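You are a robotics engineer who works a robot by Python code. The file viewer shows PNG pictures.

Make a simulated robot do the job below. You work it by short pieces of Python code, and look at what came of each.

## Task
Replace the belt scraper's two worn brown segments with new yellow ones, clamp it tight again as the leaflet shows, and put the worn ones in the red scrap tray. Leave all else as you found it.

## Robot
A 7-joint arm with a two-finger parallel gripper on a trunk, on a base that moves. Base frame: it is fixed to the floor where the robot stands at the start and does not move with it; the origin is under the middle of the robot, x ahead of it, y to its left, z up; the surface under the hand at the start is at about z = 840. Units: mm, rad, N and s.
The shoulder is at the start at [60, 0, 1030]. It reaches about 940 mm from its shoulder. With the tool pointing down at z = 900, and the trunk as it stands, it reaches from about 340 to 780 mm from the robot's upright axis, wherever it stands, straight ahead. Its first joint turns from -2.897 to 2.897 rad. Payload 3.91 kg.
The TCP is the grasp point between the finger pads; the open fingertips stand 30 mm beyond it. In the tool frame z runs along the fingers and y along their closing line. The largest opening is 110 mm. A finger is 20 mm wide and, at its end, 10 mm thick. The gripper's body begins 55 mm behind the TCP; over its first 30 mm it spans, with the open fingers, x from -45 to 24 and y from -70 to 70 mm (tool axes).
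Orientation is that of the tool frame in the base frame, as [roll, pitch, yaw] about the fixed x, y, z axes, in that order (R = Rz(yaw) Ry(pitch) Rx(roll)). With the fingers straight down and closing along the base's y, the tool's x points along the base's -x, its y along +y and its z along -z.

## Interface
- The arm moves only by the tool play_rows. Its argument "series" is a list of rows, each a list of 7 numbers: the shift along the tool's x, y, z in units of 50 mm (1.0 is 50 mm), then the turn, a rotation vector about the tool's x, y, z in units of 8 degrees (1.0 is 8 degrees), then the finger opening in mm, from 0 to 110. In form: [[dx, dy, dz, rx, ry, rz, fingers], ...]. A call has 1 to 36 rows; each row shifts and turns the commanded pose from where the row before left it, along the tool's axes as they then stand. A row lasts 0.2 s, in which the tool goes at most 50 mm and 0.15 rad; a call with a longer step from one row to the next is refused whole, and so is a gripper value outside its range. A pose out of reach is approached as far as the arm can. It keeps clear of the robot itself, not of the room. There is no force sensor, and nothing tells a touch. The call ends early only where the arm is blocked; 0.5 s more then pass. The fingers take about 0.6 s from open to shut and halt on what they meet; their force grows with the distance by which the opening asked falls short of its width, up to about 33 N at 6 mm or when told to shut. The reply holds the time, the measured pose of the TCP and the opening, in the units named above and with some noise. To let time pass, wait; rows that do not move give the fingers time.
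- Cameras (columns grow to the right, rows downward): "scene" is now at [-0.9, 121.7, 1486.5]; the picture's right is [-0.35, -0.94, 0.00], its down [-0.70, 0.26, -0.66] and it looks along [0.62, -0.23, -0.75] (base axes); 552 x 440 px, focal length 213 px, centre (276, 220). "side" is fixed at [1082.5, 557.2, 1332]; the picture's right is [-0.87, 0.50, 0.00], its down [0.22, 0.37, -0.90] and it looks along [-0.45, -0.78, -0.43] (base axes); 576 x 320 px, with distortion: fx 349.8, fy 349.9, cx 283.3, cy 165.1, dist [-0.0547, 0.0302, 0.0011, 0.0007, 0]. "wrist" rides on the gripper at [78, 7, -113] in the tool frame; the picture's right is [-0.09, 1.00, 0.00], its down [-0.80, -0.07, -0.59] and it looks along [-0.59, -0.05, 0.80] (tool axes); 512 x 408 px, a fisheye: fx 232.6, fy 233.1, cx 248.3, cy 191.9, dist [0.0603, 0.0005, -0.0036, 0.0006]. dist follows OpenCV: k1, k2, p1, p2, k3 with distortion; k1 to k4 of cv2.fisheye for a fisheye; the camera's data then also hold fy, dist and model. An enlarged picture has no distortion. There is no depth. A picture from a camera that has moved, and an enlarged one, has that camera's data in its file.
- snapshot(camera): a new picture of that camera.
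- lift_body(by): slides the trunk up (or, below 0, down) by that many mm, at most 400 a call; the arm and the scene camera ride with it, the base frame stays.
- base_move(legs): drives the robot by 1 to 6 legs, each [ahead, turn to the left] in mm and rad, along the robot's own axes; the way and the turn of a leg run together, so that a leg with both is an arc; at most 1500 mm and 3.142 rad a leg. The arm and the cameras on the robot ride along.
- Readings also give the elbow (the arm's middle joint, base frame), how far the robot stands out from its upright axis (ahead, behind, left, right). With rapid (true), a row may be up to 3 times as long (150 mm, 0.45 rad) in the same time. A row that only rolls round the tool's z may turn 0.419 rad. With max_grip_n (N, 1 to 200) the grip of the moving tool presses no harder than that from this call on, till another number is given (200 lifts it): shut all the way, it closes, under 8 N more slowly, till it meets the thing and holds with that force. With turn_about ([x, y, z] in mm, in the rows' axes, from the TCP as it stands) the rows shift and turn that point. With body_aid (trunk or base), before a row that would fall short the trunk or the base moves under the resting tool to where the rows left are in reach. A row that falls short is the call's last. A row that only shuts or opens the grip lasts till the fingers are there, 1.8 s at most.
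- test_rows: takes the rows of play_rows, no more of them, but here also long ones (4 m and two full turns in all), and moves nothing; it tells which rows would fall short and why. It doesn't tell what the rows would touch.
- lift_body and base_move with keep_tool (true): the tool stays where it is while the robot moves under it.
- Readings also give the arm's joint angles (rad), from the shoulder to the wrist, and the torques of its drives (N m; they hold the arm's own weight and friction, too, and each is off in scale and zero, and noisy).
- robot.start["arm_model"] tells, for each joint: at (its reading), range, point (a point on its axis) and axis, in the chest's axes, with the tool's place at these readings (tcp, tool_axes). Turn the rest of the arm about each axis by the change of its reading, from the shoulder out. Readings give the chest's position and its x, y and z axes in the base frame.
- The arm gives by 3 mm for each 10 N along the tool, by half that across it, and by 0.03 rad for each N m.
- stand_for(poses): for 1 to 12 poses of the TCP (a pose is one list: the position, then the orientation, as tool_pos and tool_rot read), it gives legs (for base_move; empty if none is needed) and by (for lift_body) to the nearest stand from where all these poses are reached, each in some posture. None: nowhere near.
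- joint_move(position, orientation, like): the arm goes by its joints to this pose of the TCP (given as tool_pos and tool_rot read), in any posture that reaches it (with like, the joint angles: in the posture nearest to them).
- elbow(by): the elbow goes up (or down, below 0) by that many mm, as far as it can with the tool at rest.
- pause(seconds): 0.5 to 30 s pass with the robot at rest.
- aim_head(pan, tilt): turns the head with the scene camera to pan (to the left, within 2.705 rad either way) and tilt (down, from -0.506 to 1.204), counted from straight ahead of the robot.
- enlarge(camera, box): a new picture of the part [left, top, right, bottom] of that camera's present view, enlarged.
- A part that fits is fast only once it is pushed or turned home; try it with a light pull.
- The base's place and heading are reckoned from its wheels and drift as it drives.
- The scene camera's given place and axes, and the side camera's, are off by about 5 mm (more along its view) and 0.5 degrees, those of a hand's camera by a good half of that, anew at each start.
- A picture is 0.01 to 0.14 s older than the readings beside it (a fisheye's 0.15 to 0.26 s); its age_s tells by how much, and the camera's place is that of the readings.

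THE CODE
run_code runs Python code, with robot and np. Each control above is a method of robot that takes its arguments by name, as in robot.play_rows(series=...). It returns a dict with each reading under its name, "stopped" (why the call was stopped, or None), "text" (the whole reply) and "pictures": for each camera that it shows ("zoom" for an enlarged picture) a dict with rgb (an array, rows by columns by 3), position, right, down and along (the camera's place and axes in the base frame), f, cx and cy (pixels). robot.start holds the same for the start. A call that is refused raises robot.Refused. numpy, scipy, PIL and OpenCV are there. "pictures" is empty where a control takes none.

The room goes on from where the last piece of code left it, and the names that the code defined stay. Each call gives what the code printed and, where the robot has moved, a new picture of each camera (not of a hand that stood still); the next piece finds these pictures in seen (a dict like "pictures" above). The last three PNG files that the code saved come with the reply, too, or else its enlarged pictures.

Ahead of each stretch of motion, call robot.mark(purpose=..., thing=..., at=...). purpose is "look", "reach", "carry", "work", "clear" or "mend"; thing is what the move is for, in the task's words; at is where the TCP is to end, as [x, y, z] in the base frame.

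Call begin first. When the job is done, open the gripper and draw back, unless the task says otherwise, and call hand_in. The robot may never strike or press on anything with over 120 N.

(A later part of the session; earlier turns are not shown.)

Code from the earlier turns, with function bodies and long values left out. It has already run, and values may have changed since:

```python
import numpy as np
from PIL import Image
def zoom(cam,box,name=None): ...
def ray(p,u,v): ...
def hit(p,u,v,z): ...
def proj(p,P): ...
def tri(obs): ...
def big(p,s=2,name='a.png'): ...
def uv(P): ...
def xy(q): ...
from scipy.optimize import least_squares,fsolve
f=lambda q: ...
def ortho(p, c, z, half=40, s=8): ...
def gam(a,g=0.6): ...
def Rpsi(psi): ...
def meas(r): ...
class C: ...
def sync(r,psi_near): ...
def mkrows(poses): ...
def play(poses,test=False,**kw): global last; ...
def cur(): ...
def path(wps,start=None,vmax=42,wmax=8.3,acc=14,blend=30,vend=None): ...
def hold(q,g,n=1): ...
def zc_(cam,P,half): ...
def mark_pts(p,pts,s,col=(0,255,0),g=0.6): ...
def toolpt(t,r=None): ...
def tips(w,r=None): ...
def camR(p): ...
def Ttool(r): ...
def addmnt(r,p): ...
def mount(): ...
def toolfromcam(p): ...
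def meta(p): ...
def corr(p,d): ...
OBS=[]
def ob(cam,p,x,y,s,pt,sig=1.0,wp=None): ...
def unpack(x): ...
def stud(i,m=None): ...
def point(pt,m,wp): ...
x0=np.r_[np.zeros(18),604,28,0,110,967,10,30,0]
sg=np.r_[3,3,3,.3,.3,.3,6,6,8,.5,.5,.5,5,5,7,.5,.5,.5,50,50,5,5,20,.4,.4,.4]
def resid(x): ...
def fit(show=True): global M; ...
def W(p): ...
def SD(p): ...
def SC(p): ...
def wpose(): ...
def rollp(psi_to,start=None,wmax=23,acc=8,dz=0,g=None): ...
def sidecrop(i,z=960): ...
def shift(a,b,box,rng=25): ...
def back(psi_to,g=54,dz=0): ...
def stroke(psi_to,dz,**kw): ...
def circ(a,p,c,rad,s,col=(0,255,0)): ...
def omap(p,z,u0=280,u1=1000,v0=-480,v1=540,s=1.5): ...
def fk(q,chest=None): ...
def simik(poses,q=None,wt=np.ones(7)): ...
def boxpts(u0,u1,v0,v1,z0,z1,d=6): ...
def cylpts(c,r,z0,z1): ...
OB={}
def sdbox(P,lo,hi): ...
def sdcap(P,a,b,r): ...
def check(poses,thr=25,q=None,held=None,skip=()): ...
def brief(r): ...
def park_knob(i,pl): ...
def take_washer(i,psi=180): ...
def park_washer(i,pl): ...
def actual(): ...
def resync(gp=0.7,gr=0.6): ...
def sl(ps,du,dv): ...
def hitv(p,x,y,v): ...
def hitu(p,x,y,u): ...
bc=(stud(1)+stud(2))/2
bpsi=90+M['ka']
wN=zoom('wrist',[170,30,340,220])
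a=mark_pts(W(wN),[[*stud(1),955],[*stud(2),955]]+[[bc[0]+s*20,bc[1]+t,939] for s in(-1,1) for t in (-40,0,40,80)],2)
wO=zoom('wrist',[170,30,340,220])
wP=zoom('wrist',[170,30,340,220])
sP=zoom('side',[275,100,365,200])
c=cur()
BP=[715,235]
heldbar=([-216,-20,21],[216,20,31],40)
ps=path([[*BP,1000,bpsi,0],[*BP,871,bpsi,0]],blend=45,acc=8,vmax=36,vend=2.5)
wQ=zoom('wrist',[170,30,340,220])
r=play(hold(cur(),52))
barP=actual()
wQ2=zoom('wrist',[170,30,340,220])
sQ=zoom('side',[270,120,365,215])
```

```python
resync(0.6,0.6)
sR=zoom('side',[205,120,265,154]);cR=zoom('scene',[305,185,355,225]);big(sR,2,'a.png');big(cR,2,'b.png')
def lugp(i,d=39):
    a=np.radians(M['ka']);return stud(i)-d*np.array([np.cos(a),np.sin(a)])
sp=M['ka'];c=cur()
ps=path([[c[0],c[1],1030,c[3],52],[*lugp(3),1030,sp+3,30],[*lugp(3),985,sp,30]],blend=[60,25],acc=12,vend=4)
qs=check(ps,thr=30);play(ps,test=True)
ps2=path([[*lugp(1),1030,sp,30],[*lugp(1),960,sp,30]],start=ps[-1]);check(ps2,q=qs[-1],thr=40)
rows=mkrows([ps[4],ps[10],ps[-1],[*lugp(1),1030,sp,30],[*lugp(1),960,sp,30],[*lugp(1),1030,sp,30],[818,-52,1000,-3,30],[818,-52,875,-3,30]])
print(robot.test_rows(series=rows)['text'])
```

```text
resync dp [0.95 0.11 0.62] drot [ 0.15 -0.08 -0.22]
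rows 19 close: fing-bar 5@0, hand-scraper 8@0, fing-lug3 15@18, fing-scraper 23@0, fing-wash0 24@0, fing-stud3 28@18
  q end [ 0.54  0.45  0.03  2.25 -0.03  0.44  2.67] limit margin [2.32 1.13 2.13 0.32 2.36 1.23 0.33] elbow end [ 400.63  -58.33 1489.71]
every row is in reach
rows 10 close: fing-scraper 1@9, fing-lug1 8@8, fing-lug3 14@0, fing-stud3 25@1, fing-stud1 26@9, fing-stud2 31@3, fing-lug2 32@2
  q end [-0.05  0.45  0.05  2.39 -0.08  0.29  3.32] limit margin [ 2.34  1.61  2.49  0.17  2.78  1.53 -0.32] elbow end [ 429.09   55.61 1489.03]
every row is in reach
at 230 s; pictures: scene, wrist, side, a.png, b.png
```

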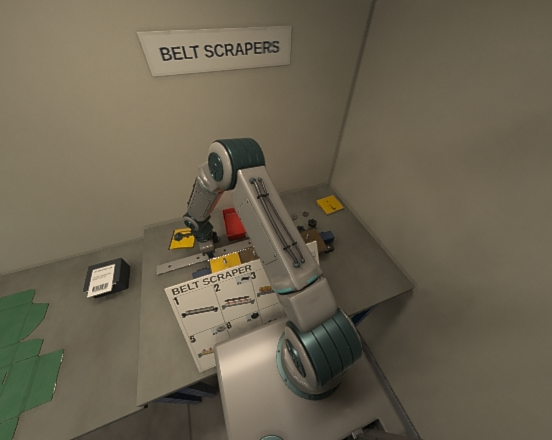

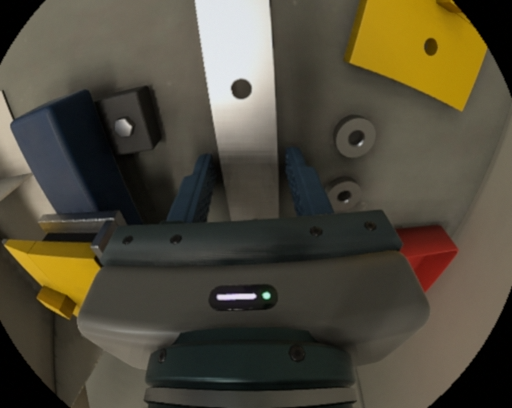

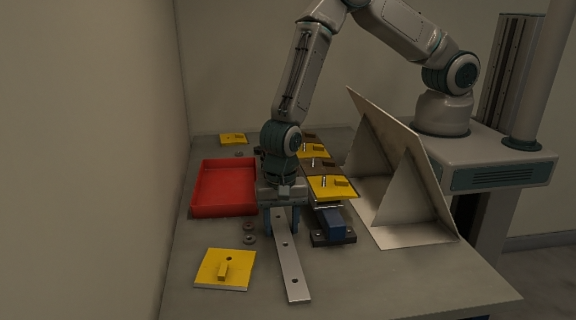

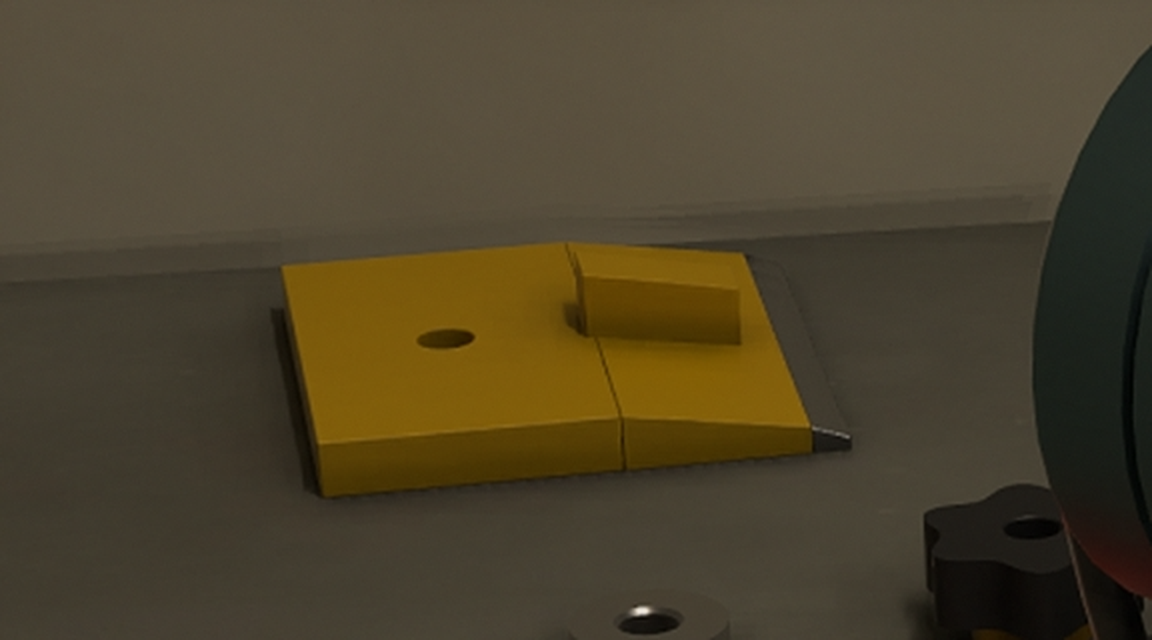

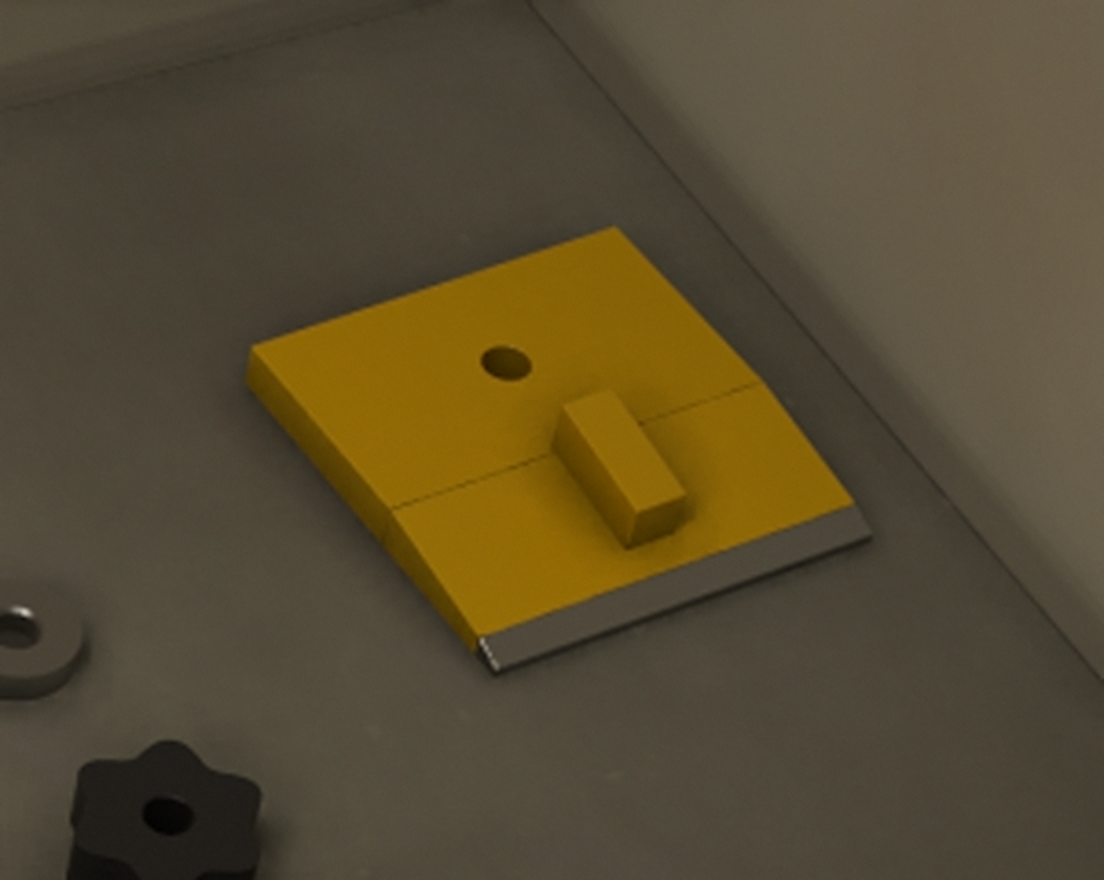

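```python
for n,a,b,z in [('hole',(446,338),(506,363),852),('backL',(320,444),(253,347),852),('backR',(283,267),(615,227),852),('midL',(621,417),(392,510),852),('midR',(567,243),(763,382),852)]:
    X,r_=tri([(SD(sR),a[0]/2,a[1]/2),(SC(cR),b[0]/2,b[1]/2)]);print(n,uv(X),r_,uv(hit(SC(cR),b[0]/2,b[1]/2,z)),uv(hit(SD(sR),a[0]/2,a[1]/2,z)))
print('table edge',uv(hit(SC(cR),530/2,5/2,840)),uv(hit(SC(cR),1100/2,678/2,840)))
robot.mark(purpose='reach',thing='worn brown segment 4, by its lug',at=list(xy([*lugp(3),960])))
r=play(ps);wpose()
wS=zoom('wrist',[160,50,340,220]);k=stud(3)
Image.fromarray(mark_pts(W(wS),[[*k,955],[*k,929]]+[[*(lugp(3,d)+[0,s]),z] for d,z in((28,941),(61,937.5)) for s in(-6.5,6.5)],2)).save('a.png')
```

```text
hole [ 825.35 -385.39  848.41] [0.18 0.18] [ 822.5  -382.98  852.  ] [ 825.24 -375.52  852.  ]
backL [ 851.65 -331.82  847.73] [0.19 0.19] [ 848.09 -329.22  852.  ] [ 851.3  -320.66  852.  ]
backR [ 858.7  -435.15  847.87] [0.29 0.29] [ 855.36 -432.19  852.  ] [ 858.23 -423.18  852.  ]
midL [ 791.67 -336.05  848.05] [0.19 0.19] [ 788.7  -333.64  852.  ] [ 791.83 -325.64  852.  ]
midR [ 798.34 -439.32  848.34] [0.4 0.4] [ 795.82 -436.79  852.  ] [ 798.32 -428.36  852.  ]
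table edge [ 948.54 -465.3   840.  ] [ 695.82 -465.95  840.  ]
t 234.1 meas [ 564.68 -144.92  985.9 ] psi -0.11 err [ 0.69 -0.3   0.9 ] tilt [ 0.06 -0.21] w 29.9 stop None
   q [0.522, 0.449, 0.016, 2.244, -0.024, 0.445, 2.656] tq [-0.26, -19.36, -0.3, -3.38, 0.01, 0.05, 0.12] elbow [ 399.62  -53.04 1492.2 ] chest z 1164.4
   campose [ 564.56 -144.54  985.95] psi -0.09 err [0.57 0.07 0.95] tilt [ 0.07 -0.22] cam [ 642.08 -150.88 1099.  ]
at 234 s; pictures: scene, wrist, side, a.png
```

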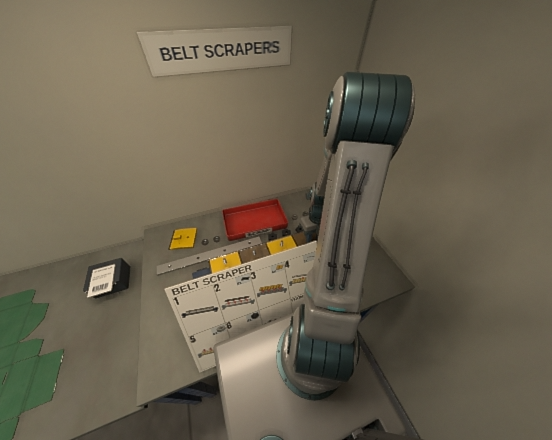

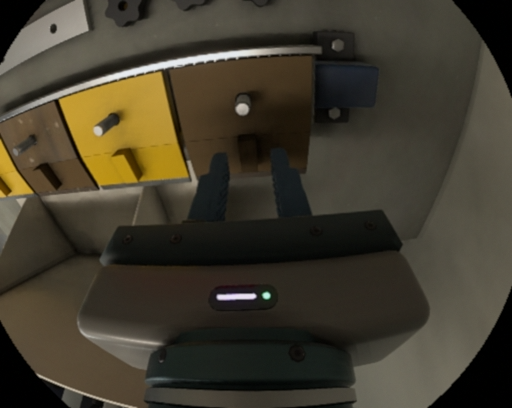

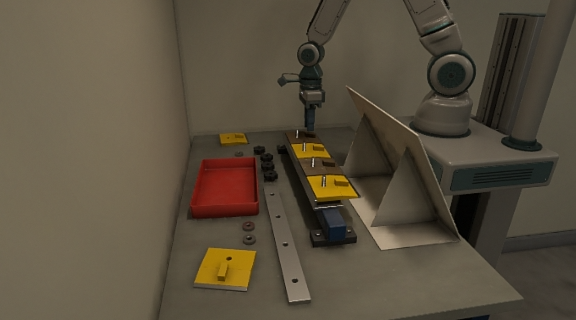

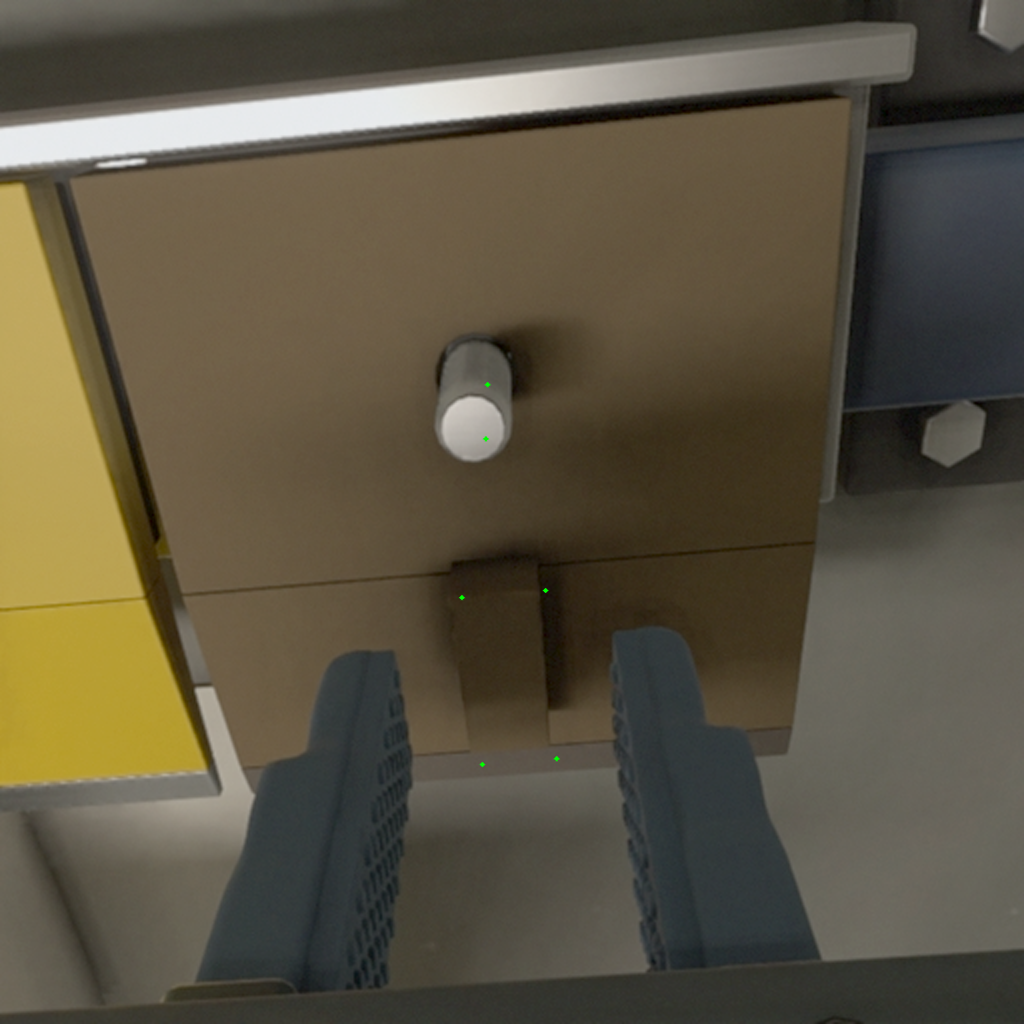

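```python
wS2=zoom('wrist',[10,70,170,190])
Image.fromarray(mark_pts(W(wS2),[[*stud(i),955] for i in (1,2)],2)).save('c.png')
ob('wrist',wS,473,427,2,('S',3,-13.9),1.8)
def fit2(show=True):
    global M,NU
    keys=sorted({tuple(np.round(p['position'],1)) for c_,p,_,pt,_,_ in OBS if c_=='wrist' and pt[0]!='tip'})
    ki={k_:j for j,k_ in enumerate(keys)};n=len(keys)
    X0=np.r_[x0,np.zeros(6*n)];SG=np.r_[sg,np.tile([.6,.6,.6,.1,.1,.1],n)]
    def res(x):
        m=unpack(x);o=[]
        for cam,p,px,pt,sig,wp in OBS:
            q=corr(p,m[cam])
            if cam=='wrist' and pt[0]!='tip':
                j=26+6*ki[tuple(np.round(p['position'],1))];q=corr(q,x[j:j+6]);sig=1.0
            o+=list((proj(q,point(pt,m,wp))[0]-px)/sig)
        return np.r_[o,(x-X0)/SG]
    s=least_squares(res,X0,loss='soft_l1',f_scale=2);M=unpack(s.x);NU=s.x[26:].reshape(-1,6)
    if show:
        cov=np.linalg.inv(s.jac.T@s.jac)
        for k_,v in M.items(): print(k_,np.round(v,2),unpack(np.sqrt(np.diag(cov)))[k_].round(2))
        print('nuis rms',NU.std(0),'pix rms',s.fun[:2*len(OBS)].std());print([stud(i) for i in range(4)])
fit2()
def rel(p,x,y,s,z):
    """point seen in a wrist picture at height z, as an offset from the TCP (table axes)"""
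    t,R=toolfromcam(p);return uv(hit(W(p),x/s,y/s,z))-uv(t)
print('stud rel',rel(wS,473,427,2,955),'lug',rel(wS,452,597,2,941),rel(wS,538,590,2,941),rel(wS,468,752,2,937.5),rel(wS,550,746,2,937.5))
print('crease',rel(wS,183,595,2,929),rel(wS,814,543,2,929),'back',rel(wS,73,179,2,929),rel(wS,848,98,2,929))
```

```text
wrist [-0.43 -1.5  -8.56 -0.21 -0.18 -0.06] [0.34 0.61 0.68 0.19 0.1  0.09]
side [-5.9  -3.63 -6.84  0.03  0.15 -0.05] [3.62 2.97 6.31 0.18 0.21 0.34]
scene [ 3.68  0.98  5.29 -0.07  0.5  -0.22] [4.43 4.05 2.37 0.29 0.31 0.17]
ku 604.09 0.22
kv 21.07 0.24
ka -0.3 0.08
kp 110.44 0.18
kz 968.95 0.51
fw 9.67 0.1
fz 30.07 0.4
fy 0.93 0.14
nuis rms [0.51 0.75 0.33 0.05 0.06 0.05] pix rms 0.722080097879944
[array([604.94, 186.73]), array([604.37,  76.29]), array([603.8 , -34.15]), array([ 603.23, -144.59])]
stud rel [ 40.13   1.09 -30.95] lug [ 10.63   7.75 -44.95] [ 10.58  -5.65 -44.95] [-19.93   8.63 -48.45] [-20.    -5.66 -48.45]
crease [  9.67  53.39 -56.95] [  9.3  -50.67 -56.95] back [ 69.98  52.71 -56.95] [ 69.81 -50.59 -56.95]
at 234 s; pictures: c.png
```

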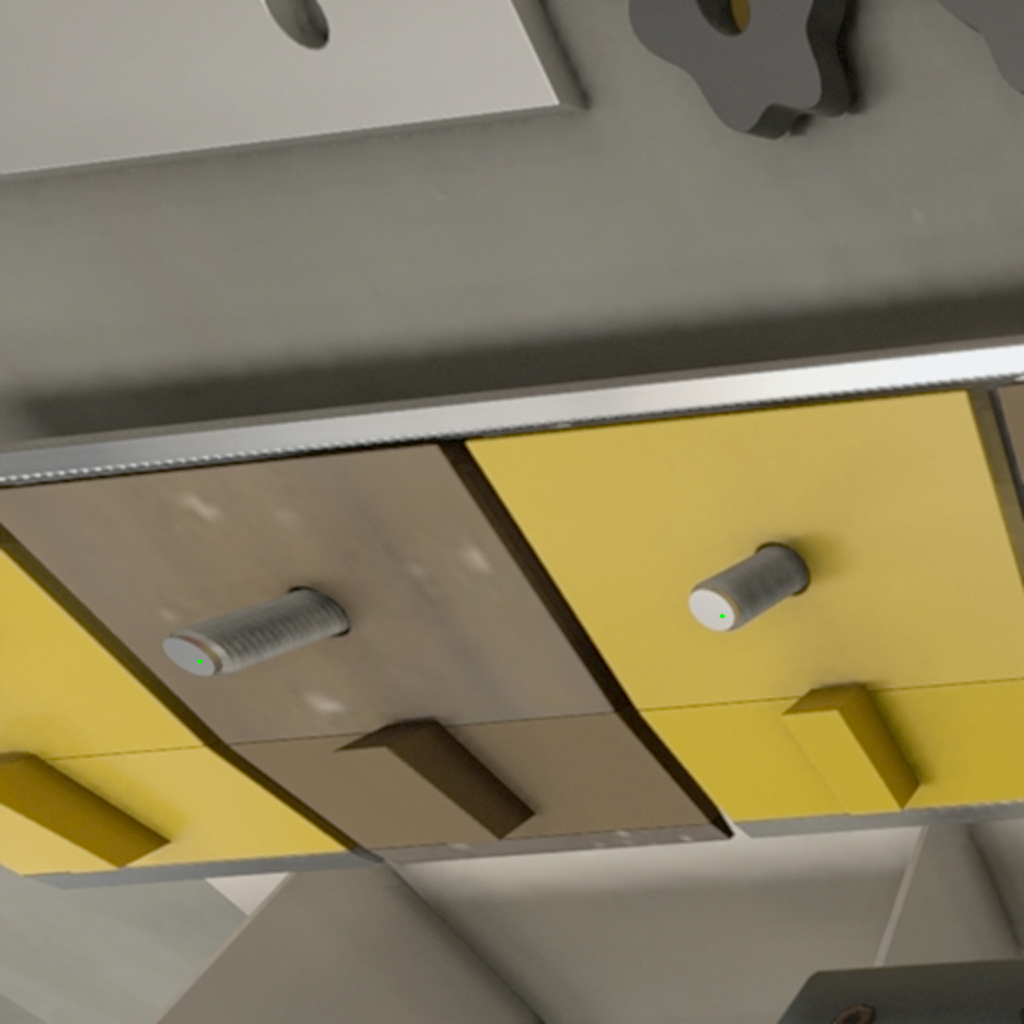

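```python
ob('wrist',wS2,711,609,2,('S',2,-13.9),1.8);ob('wrist',wS2,188,654,2,('S',1,-13.9),1.8)
sp=M['ka']
resync(0.8,0.6);C.p[:2]=stud(3)-np.array([40.1,1.1])
ps=path([[*lugp(3),959.8,sp,28]],vmax=14,acc=8,vend=3)
r=play(ps+hold(ps[-1],0));wpose()
wT=zoom('wrist',[150,30,350,220])
assert 10<r['gripper_width']<15
robot.mark(purpose='carry',thing='worn segment 4 to the red scrap tray',at=list(xy([818,-52,886])))
c=cur();r=play(path([[c[0],c[1],1012,c[3],0]],vmax=14,acc=5,vend=5));wpose()
wU=zoom('wrist',[150,30,350,220]);sU=zoom('side',[270,105,335,142])
Image.fromarray(np.hstack([mark_pts(W(w_),[],1.5) for w_ in (wT,wU)])).save('a.png');Image.fromarray(mark_pts(SD(sU),[],2,g=.7)).save('b.png')
```

```text
resync dp [ 0.63 -0.12  0.92] drot [-0.22  0.02  0.21]
t 236.2 meas [ 564.2  -143.07  959.5 ] psi -0.46 err [-0.03  1.31 -0.3 ] tilt [0.23 0.15] w 13.7 stop None
   q [0.517, 0.513, 0.012, 2.248, -0.01, 0.377, 2.651] tq [-1.11, -17.23, 0.63, -2.47, 0.18, -0.09, 0.1] elbow [ 419.44  -63.77 1473.9 ] chest z 1164.4
   campose [ 564.3  -143.77  959.79] psi -0.57 err [ 0.07  0.61 -0.01] tilt [0.21 0.05] cam [ 641.49 -151.31 1073.  ]
t 238.0 meas [ 564.53 -143.38 1011.7 ] psi -0.34 err [ 0.3   1.01 -0.3 ] tilt [0.17 0.03] w 13.7 stop None
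   q [0.538, 0.387, 0.037, 2.236, -0.028, 0.518, 2.667] tq [0.03, -17.53, -0.23, -3.78, 0.12, -0.12, 0.02] elbow [ 382.13  -47.94 1501.5 ] chest z 1164.6
   campose [ 564.84 -144.   1012.82] psi -0.42 err [0.61 0.39 0.82] tilt [ 0.07 -0.13] cam [ 642.33 -151.   1125.9 ]
at 238 s; pictures: scene, wrist, side, a.png, b.png
```

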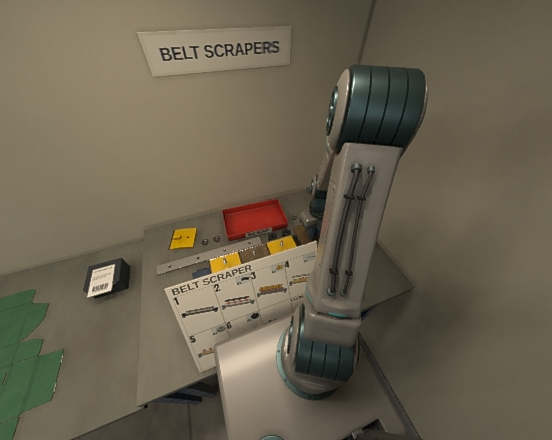

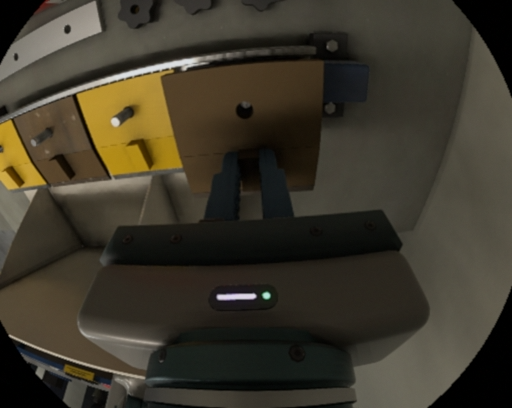

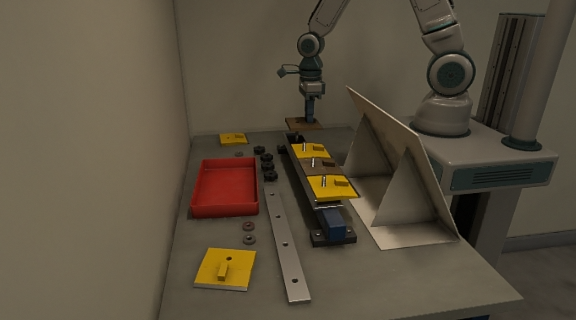

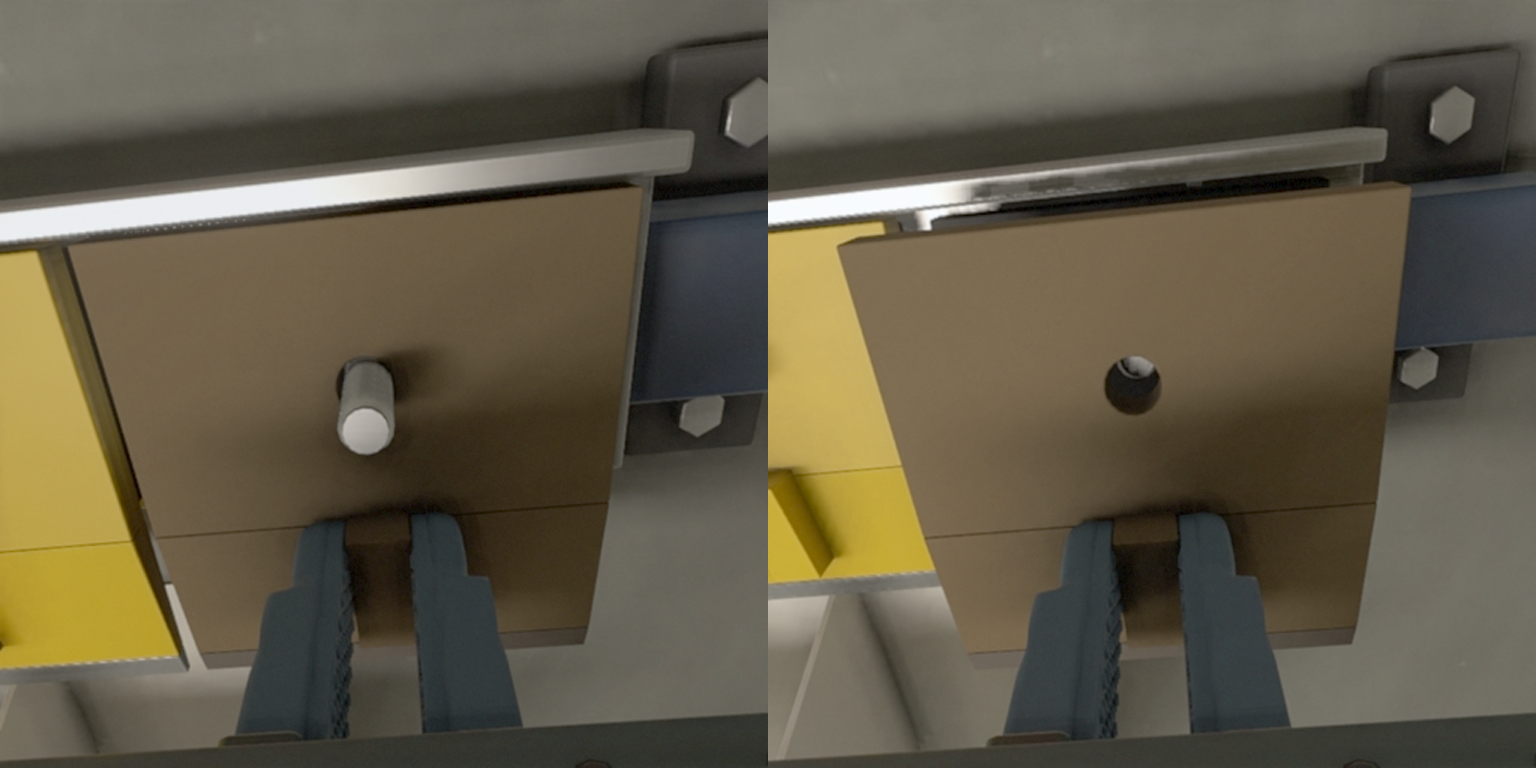

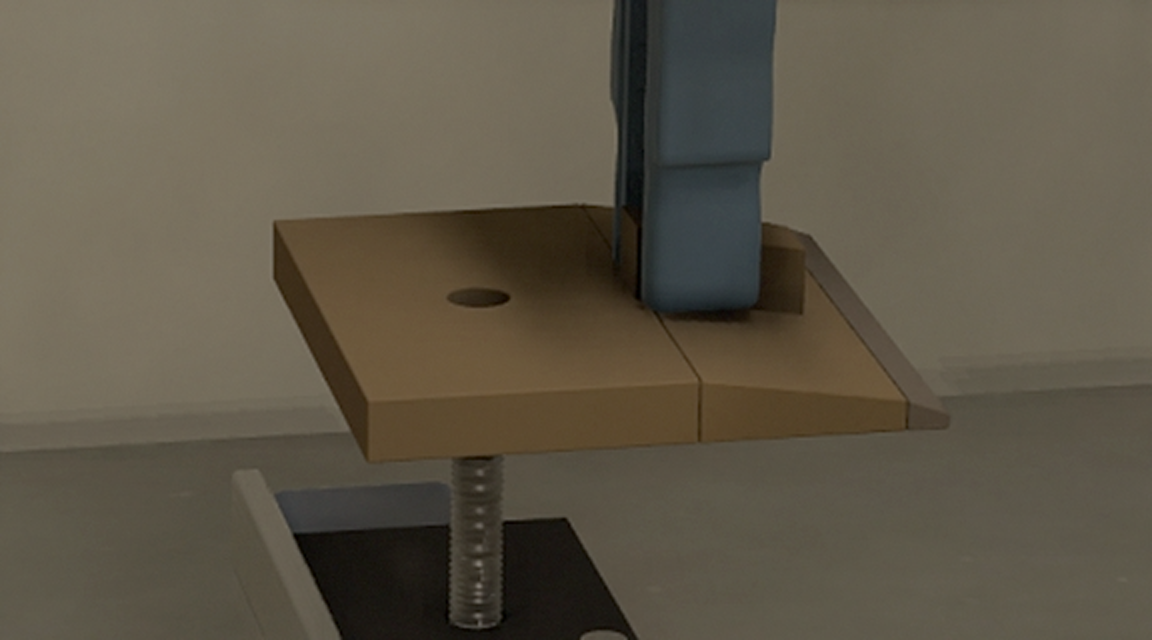

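```python
OB.pop('lug3');heldseg=([-38,-53,31],[70,53,43],13)
resync(0.5,0.5);c=cur()
ps=path([[812,-50,1010,-3,0],[812,-50,886,-3,0]],blend=70,acc=10,vend=3)
check(ps,thr=30,held=heldseg);r=play(ps)
wV=zoom('wrist',[120,0,380,220]);sV=zoom('side',[180,135,280,225])
robot.mark(purpose='clear',thing='worn segment 4',at=list(xy([812,-50,886])))
r=play(hold(cur(),32));wV2=zoom('wrist',[120,0,380,220])
Image.fromarray(np.hstack([mark_pts(W(w_),[],1.25) for w_ in (wV,wV2)])).save('a.png')
```

```text
resync dp [0.45 0.71 0.24] drot [-0.09 -0.1  -0.09]
rows 14 close: held-stud3 14@3, held-tray 21@10, fing-stud3 27@2, held-stud2 29@3
  q end [ 0.17  1.    0.03  1.46 -0.04  0.68  3.06] limit margin [ 2.33  1.06  2.53  0.34  2.83  1.19 -0.06] elbow end [ 563.72  -15.26 1338.2 ]
t 241.2 meas [813.19 -49.18 886.1 ] psi -2.69 err [1.19 0.82 0.1 ] tilt [0.17 0.03] w 13.7 stop None
   q [-0.031, 1.019, -0.291, 1.457, 0.384, 0.717, 2.768] tq [0.52, -29.63, -2.26, -4.59, -0.01, -0.1, 0.07] elbow [ 570.33   41.47 1332.  ] chest z 1163.9
t 241.7 meas [813.41 -49.2  885.9 ] psi -3.21 err [ 1.41  0.8  -0.1 ] tilt [0.06 0.03] w 32.4 stop None
   q [-0.031, 1.021, -0.293, 1.456, 0.387, 0.719, 2.775] tq [-0.29, -30.43, -2.28, -4.09, 0.03, -0.12, 0.08] elbow [ 570.33   41.47 1332.  ] chest z 1163.9
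at 242 s; pictures: scene, wrist, side, a.png
```

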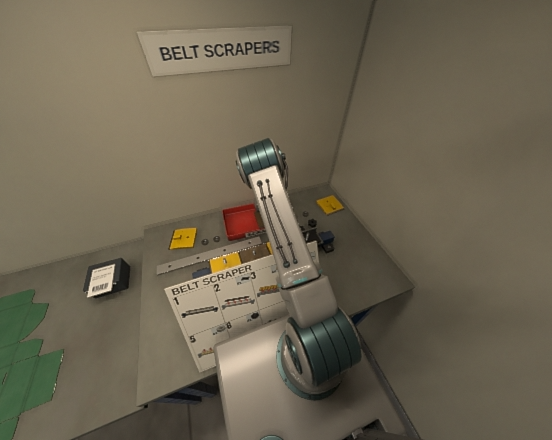

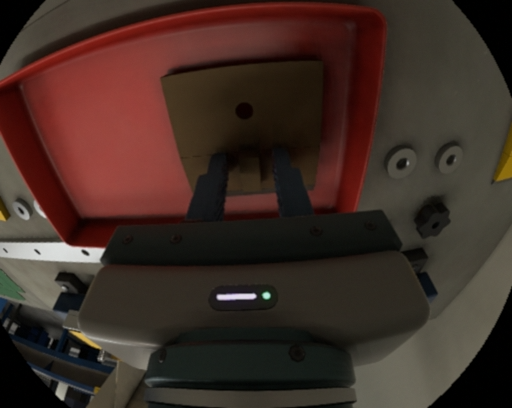

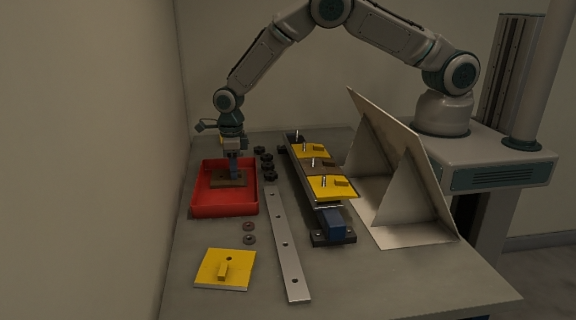

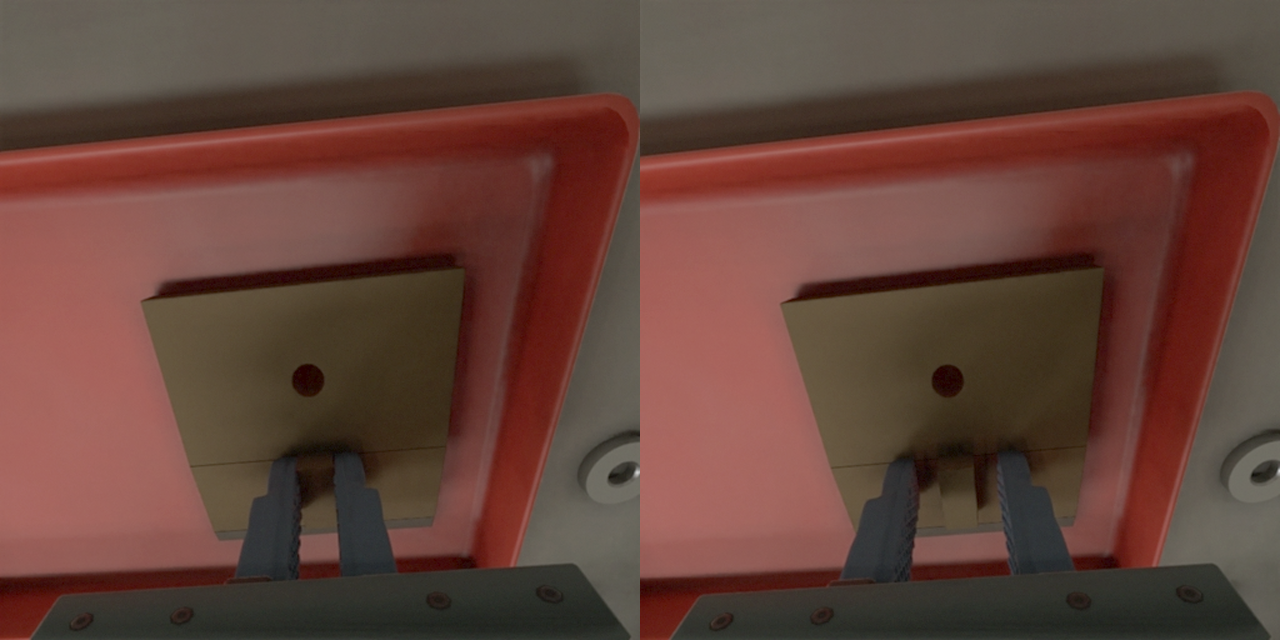

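```python
resync(0.6,0.5);c=cur()
OB['worn4']=boxpts(775,882,-104,4,843,855)
yp=[784.1,-384.9]
robot.mark(purpose='reach',thing='new yellow segment at the right, by its lug',at=list(xy([*yp,883])))
ps=path([[c[0],c[1],950,c[3],32],[*yp,950,4.2,32],[*yp,906,4.2,30]],blend=[30,30],acc=12,vend=4)
check(ps,thr=40);play(ps,test=True);r=play(ps);wpose()
wW=zoom('wrist',[160,50,340,220]);Image.fromarray(mark_pts(W(wW),[[823,-382,852]],2)).save('a.png')
```

```text
resync dp [0.89 0.63 0.11] drot [ 0.   -0.14 -0.27]
rows 14 close: fing-worn4 7@0, hand-wall_r 11@12, fore-wall_r 26@12, wrist-wall_r 30@13, fing-tray 40@3
  q end [ 0.55  1.28 -0.29  0.79  0.31  1.1   2.29] limit margin [2.31 0.78 2.24 0.75 2.48 0.89 0.22] elbow end [ 542.31 -162.32 1237.32]
every row is in reach
t 245.0 meas [ 785.63 -385.34  904.2 ] psi 4.13 err [ 1.53 -0.44 -1.8 ] tilt [0.16 0.16] w 30.4 stop None
   q [0.539, 1.292, -0.323, 0.78, 0.349, 1.11, 2.278] tq [-0.22, -34.98, -1.75, -5.21, 0.13, -0.1, -0.03] elbow [ 543.4 -159.4 1233.4] chest z 1163.9
   campose [ 784.29 -384.37  904.9 ] psi 4.07 err [ 0.19  0.53 -1.1 ] tilt [0.19 0.13] cam [ 861.82 -385.78 1018.2 ]
at 245 s; pictures: scene, wrist, side, a.png
```

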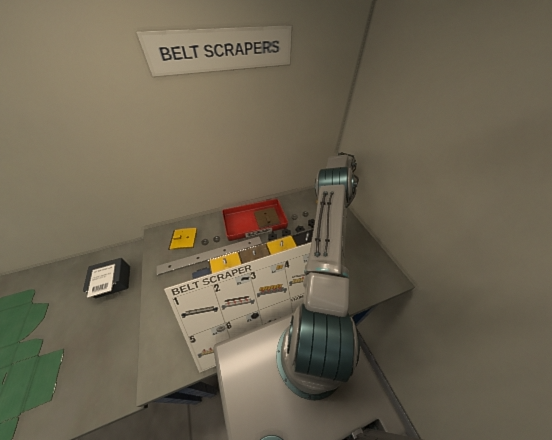

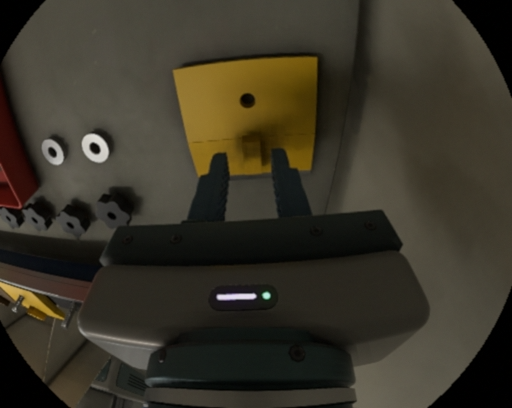

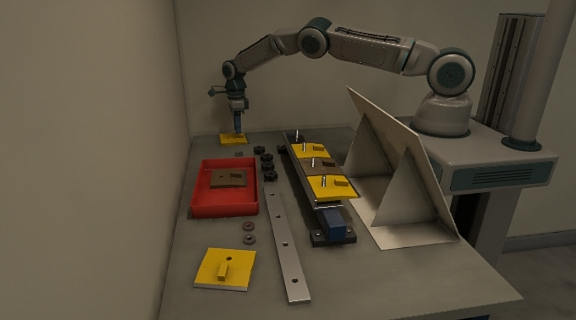

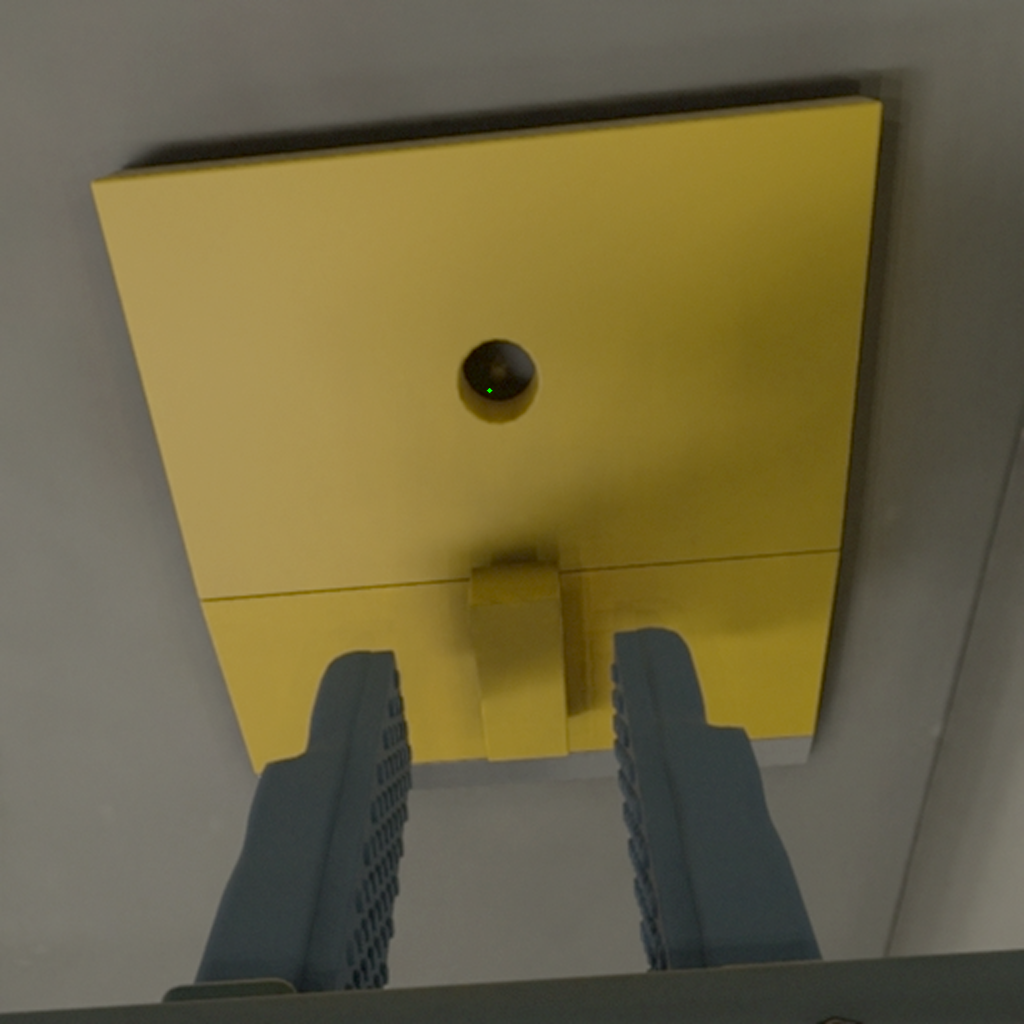

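```python
def segpose(p,s,hole,bl,br,cl,cr,z):
    H,BL,BR,CL,CR=[rel(p,*q,s,z) for q in (hole,bl,br,cl,cr)]
    d=(BL-BR)+(CL-CR);ang=np.degrees(np.arctan2(-d[0],d[1]));d2=(BL-CL)+(BR-CR)
    print('hole rel',H,'ang %.2f / %.2f'%(ang,np.degrees(np.arctan2(d2[1],d2[0]))),'width',np.linalg.norm(BL-BR).round(2),np.linalg.norm(CL-CR).round(2),'centre',(BL+BR+CL+CR)/4)
    return H,ang
H,ang=segpose(wW,2,(498,381),(92,182),(882,101),(202,600),(840,549),852)
resync(0.8,0.6);c=cur()
a=np.radians(ang);tgt=np.array(c[:2])+H[:2]-39*np.array([np.cos(a),np.sin(a)]);print(tgt,c)
ps=path([[*tgt,882.8,ang,28]],vmax=14,acc=8,vend=3)
r=play(ps+hold(ps[-1],0));wpose()
wX=zoom('wrist',[150,30,350,220])
assert 10<r['gripper_width']<15
robot.mark(purpose='carry',thing='new yellow segment onto stud 4',at=list(xy([*lugp(3),960])))
c=cur()
ps=path([[c[0]-4,c[1]+4,1020,c[3],0],[*lugp(3),1025,sp,0],[*lugp(3),1003,sp,0]],blend=[70,18],acc=10,vend=3)
check(ps,thr=30,held=heldseg);r=play(ps);wpose()
wY=zoom('wrist',[150,30,350,220]);sY=zoom('side',[270,105,335,142]);wY2=zoom('wrist',[215,80,275,140])
Image.fromarray(np.hstack([mark_pts(W(w_),[],1.5) for w_ in (wX,wY)])).save('a.png');Image.fromarray(mark_pts(SD(sY),[],2,g=.7)).save('b.png');Image.fromarray(mark_pts(W(wY2),[[*stud(3),955]],1.5,g=.5)).save('c.png')
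```

```text
hole rel [ 39.96   1.06 -52.9 ] ang 3.98 / 4.02 width 103.05 103.08 centre [ 39.84   0.83 -52.9 ]
   resync dp [ 0.88  0.03 -1.46] drot [ 0.07 -0.22 -0.1 ]
[ 785.86 -386.53] [np.float64(784.8051819180859), np.float64(-384.87687422025084), np.float64(904.834519764612), np.float64(4.2), np.float64(30.0)]
t 246.5 meas [ 786.36 -386.14  882.2 ] psi 4.13 err [ 0.5   0.39 -0.6 ] tilt [0.16 0.16] w 13.4 stop None
   q [0.546, 1.339, -0.319, 0.742, 0.353, 1.098, 2.279] tq [0.26, -34.28, -2.01, -5.08, 0.06, -0.13, 0.04] elbow [ 543.99 -163.24 1216.2 ] chest z 1163.9
   campose [ 785.57 -385.5   882.93] psi 4.09 err [-0.28  1.03  0.13] tilt [0.07 0.12] cam [ 863.28 -386.83  996.1 ]
rows 16 close: held-stud3 5@15, hand-wall_r 10@0, held-wall_r 22@0, fore-wall_r 25@0, wrist-wall_r 29@0
  q end [ 0.18  0.43 -0.38  2.24  0.32  0.52  2.34] limit margin [2.32 0.73 2.16 0.32 2.51 0.84 0.64] elbow end [ 414.36   -4.64 1494.31]
t 250.2 meas [ 563.28 -144.59 1002.5 ] psi -0.06 err [-0.95 -0.21 -0.5 ] tilt [0.   0.21] w 13.4 stop None
   q [0.197, 0.429, -0.361, 2.239, 0.304, 0.522, 2.346] tq [0.38, -18.37, -1.33, -3.59, 0.15, -0.08, 0.01] elbow [ 411.63   -8.93 1490.  ] chest z 1164.3
   campose [ 563.18 -144.62 1003.34] psi -0.00 err [-1.05 -0.24  0.34] tilt [-0.09  0.14] cam [ 640.93 -151.52 1116.3 ]
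at 250 s; pictures: scene, wrist, side, a.png, b.png, c.png
```

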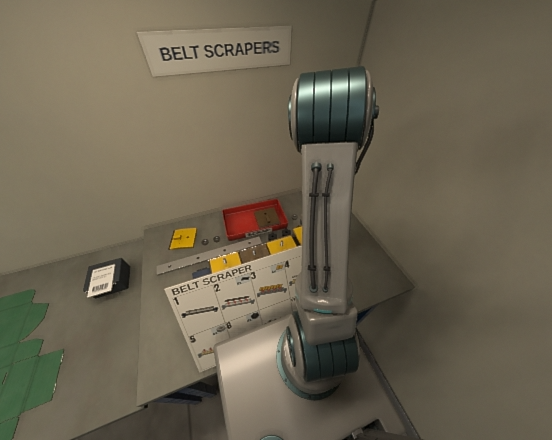

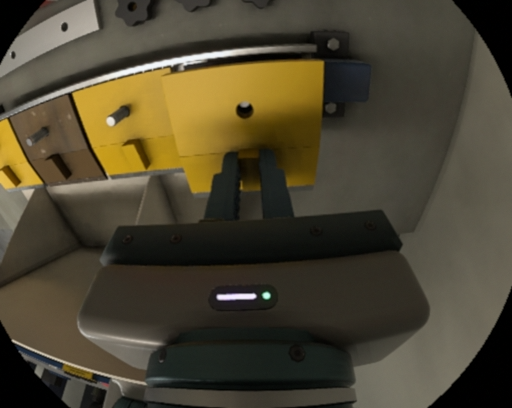

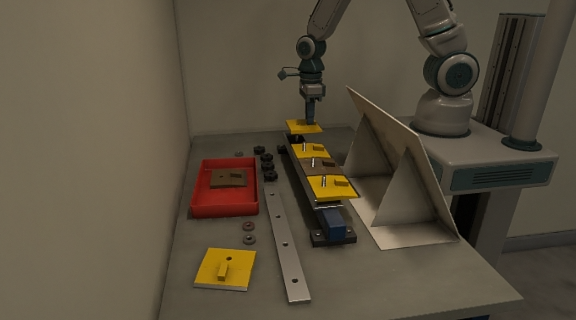

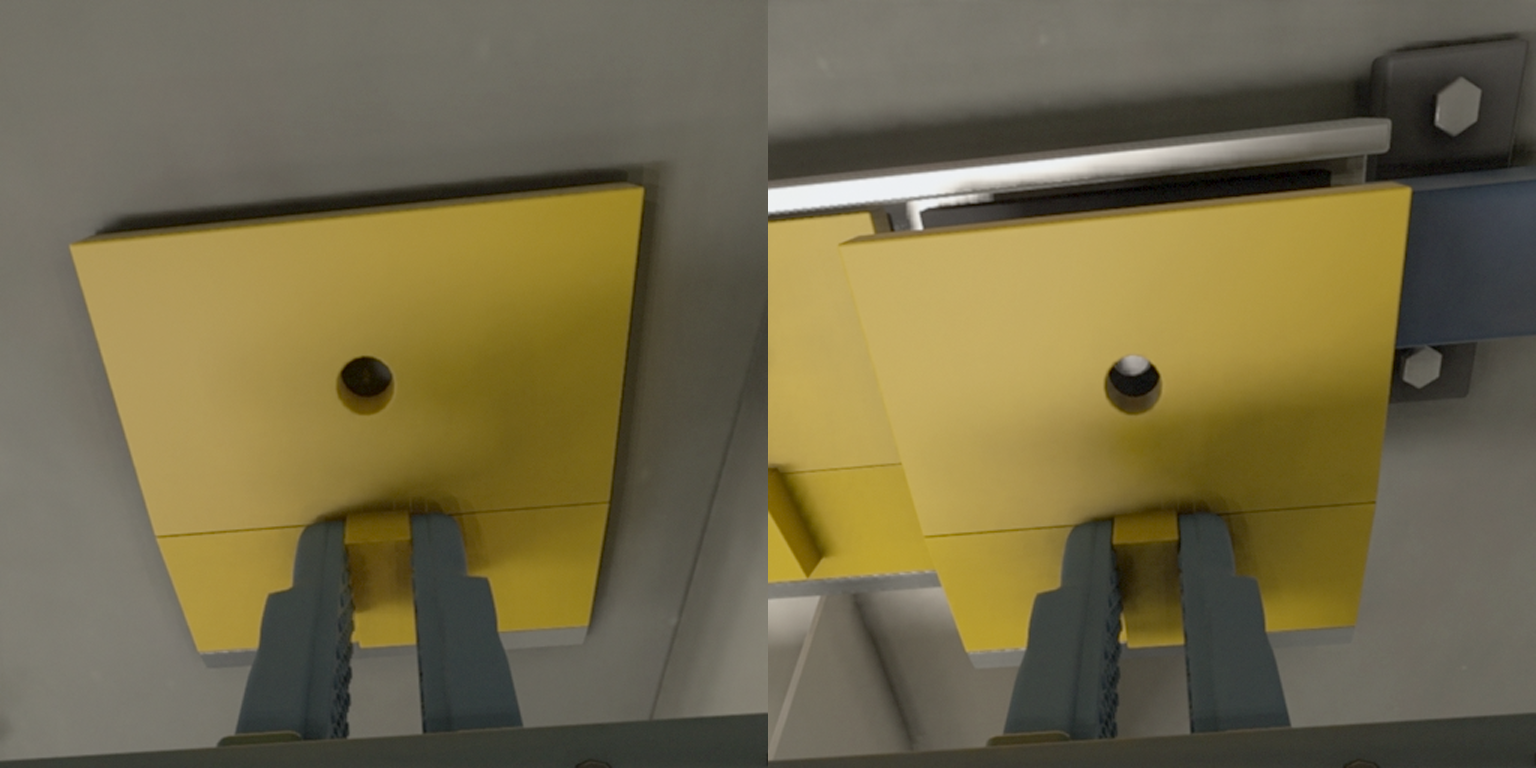

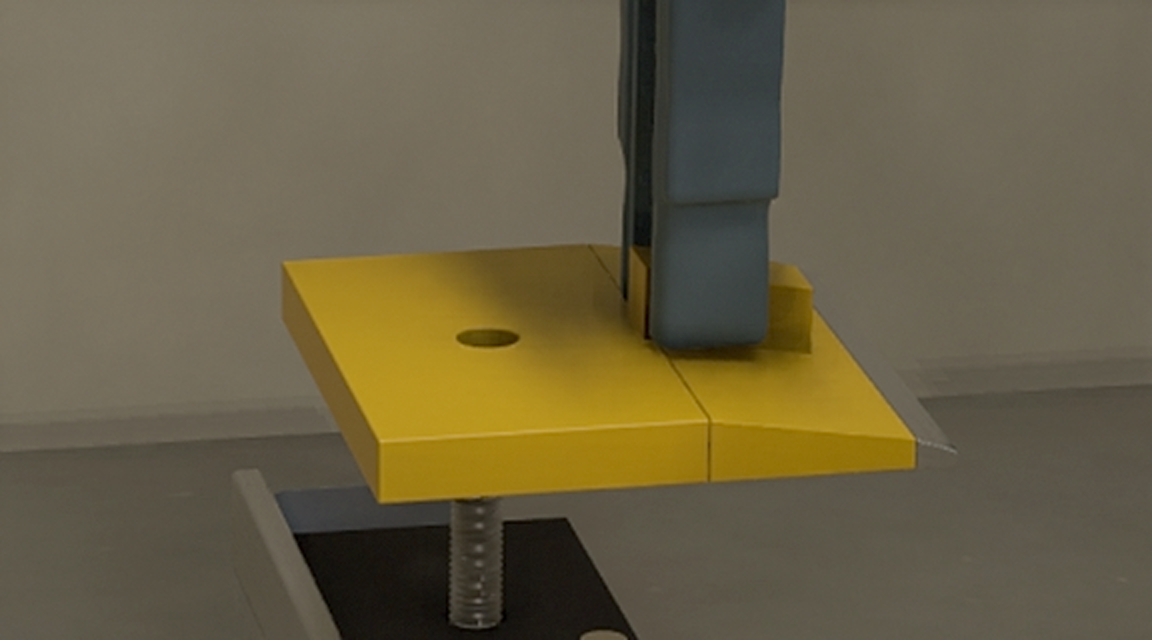

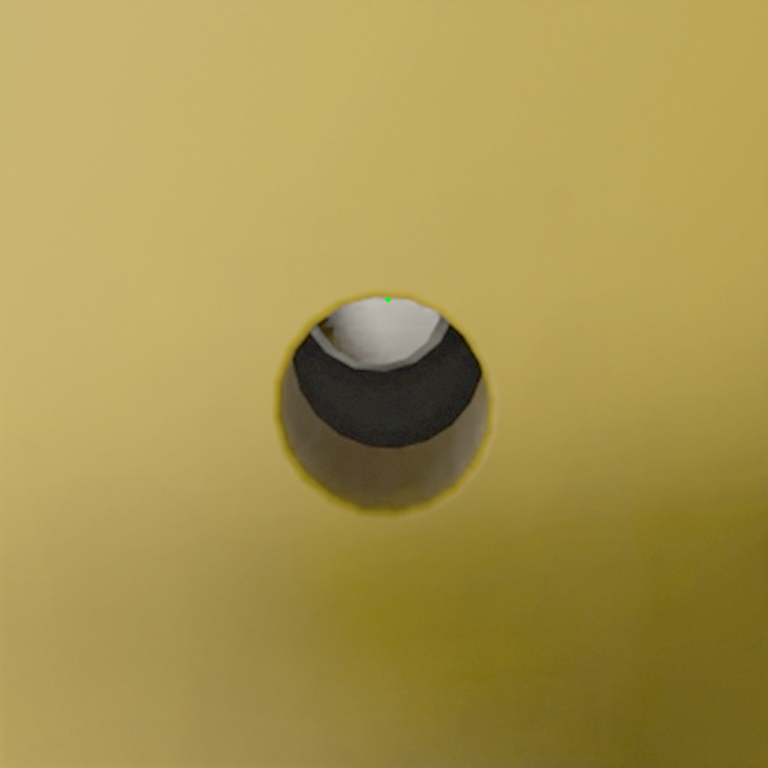

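```python
def fitcirc(p,s,pts,z,rad=None):
    P=np.array([rel(p,x,y,s,z)[:2] for x,y in pts])
    f=lambda q:np.linalg.norm(P-q[:2],axis=1)-(q[2] if rad is None else rad)
    q=least_squares(f,np.r_[P.mean(0),5]).x;return q
tz=uv(toolfromcam(wY2)[0])[2];dz=tz-actual()[0][2];print(tz,dz)
hole=fitcirc(wY2,1.5,[(279,405),(385,294),(491,405),(385,515)],tz-30.8);print('hole',hole)
print('hole bottom',fitcirc(wY2,1.5,[(294,360),(320,417),(388,447),(452,420),(482,372)],tz-42.8))
st=fitcirc(wY2,1.5,[(318,328),(345,358),(380,366),(415,355),(440,315)],955+dz);print('stud',st,fitcirc(wY2,1.5,[(318,328),(345,358),(380,366),(415,355),(440,315)],955+dz,4))
print('stud top radius from earlier',fitcirc(wS,2,[(441,427),(473,395),(505,427),(473,460)],955))
segpose(wY,1.5,(1133-768,385),(840-768,244),(1411-768,188),(925-768,537),(1376-768,503),tz-30.8)
print('side: hole',hitv(SD(sY),488/2,338/2,stud(3)[1]),'stud',hitv(SD(sY),476/2,560/2,stud(3)[1]))
wall=[rel(wY,x-768,y,1.5,928) for x,y in ((770,214),(1386,148))];d=wall[0]-wall[1];print('wall angle',np.degrees(np.arctan2(-d[0],d[1])),wall)
```

```text
1003.3434810914848 0.4320258772588659
hole [38.96 -0.    5.95]
hole bottom [38.63  0.05  5.66]
stud [40.2   0.68  3.95] [40.27  0.68  5.  ]
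stud top radius from earlier [39.89  1.12  4.14]
hole rel [ 39.07   0.08 -30.78] ang -0.21 / -0.33 width 102.34 102.99 centre [ 38.67  -0.21 -30.78]
side: hole [ 601.69 -144.59  972.1 ] stud [ 603.15 -144.59  927.93]
wall angle 0.06020990880999152 [array([ 71.71,  82.09, -75.32]), array([ 71.86, -58.34, -75.32])]
at 250 s; pictures: none, as the robot has not moved
```

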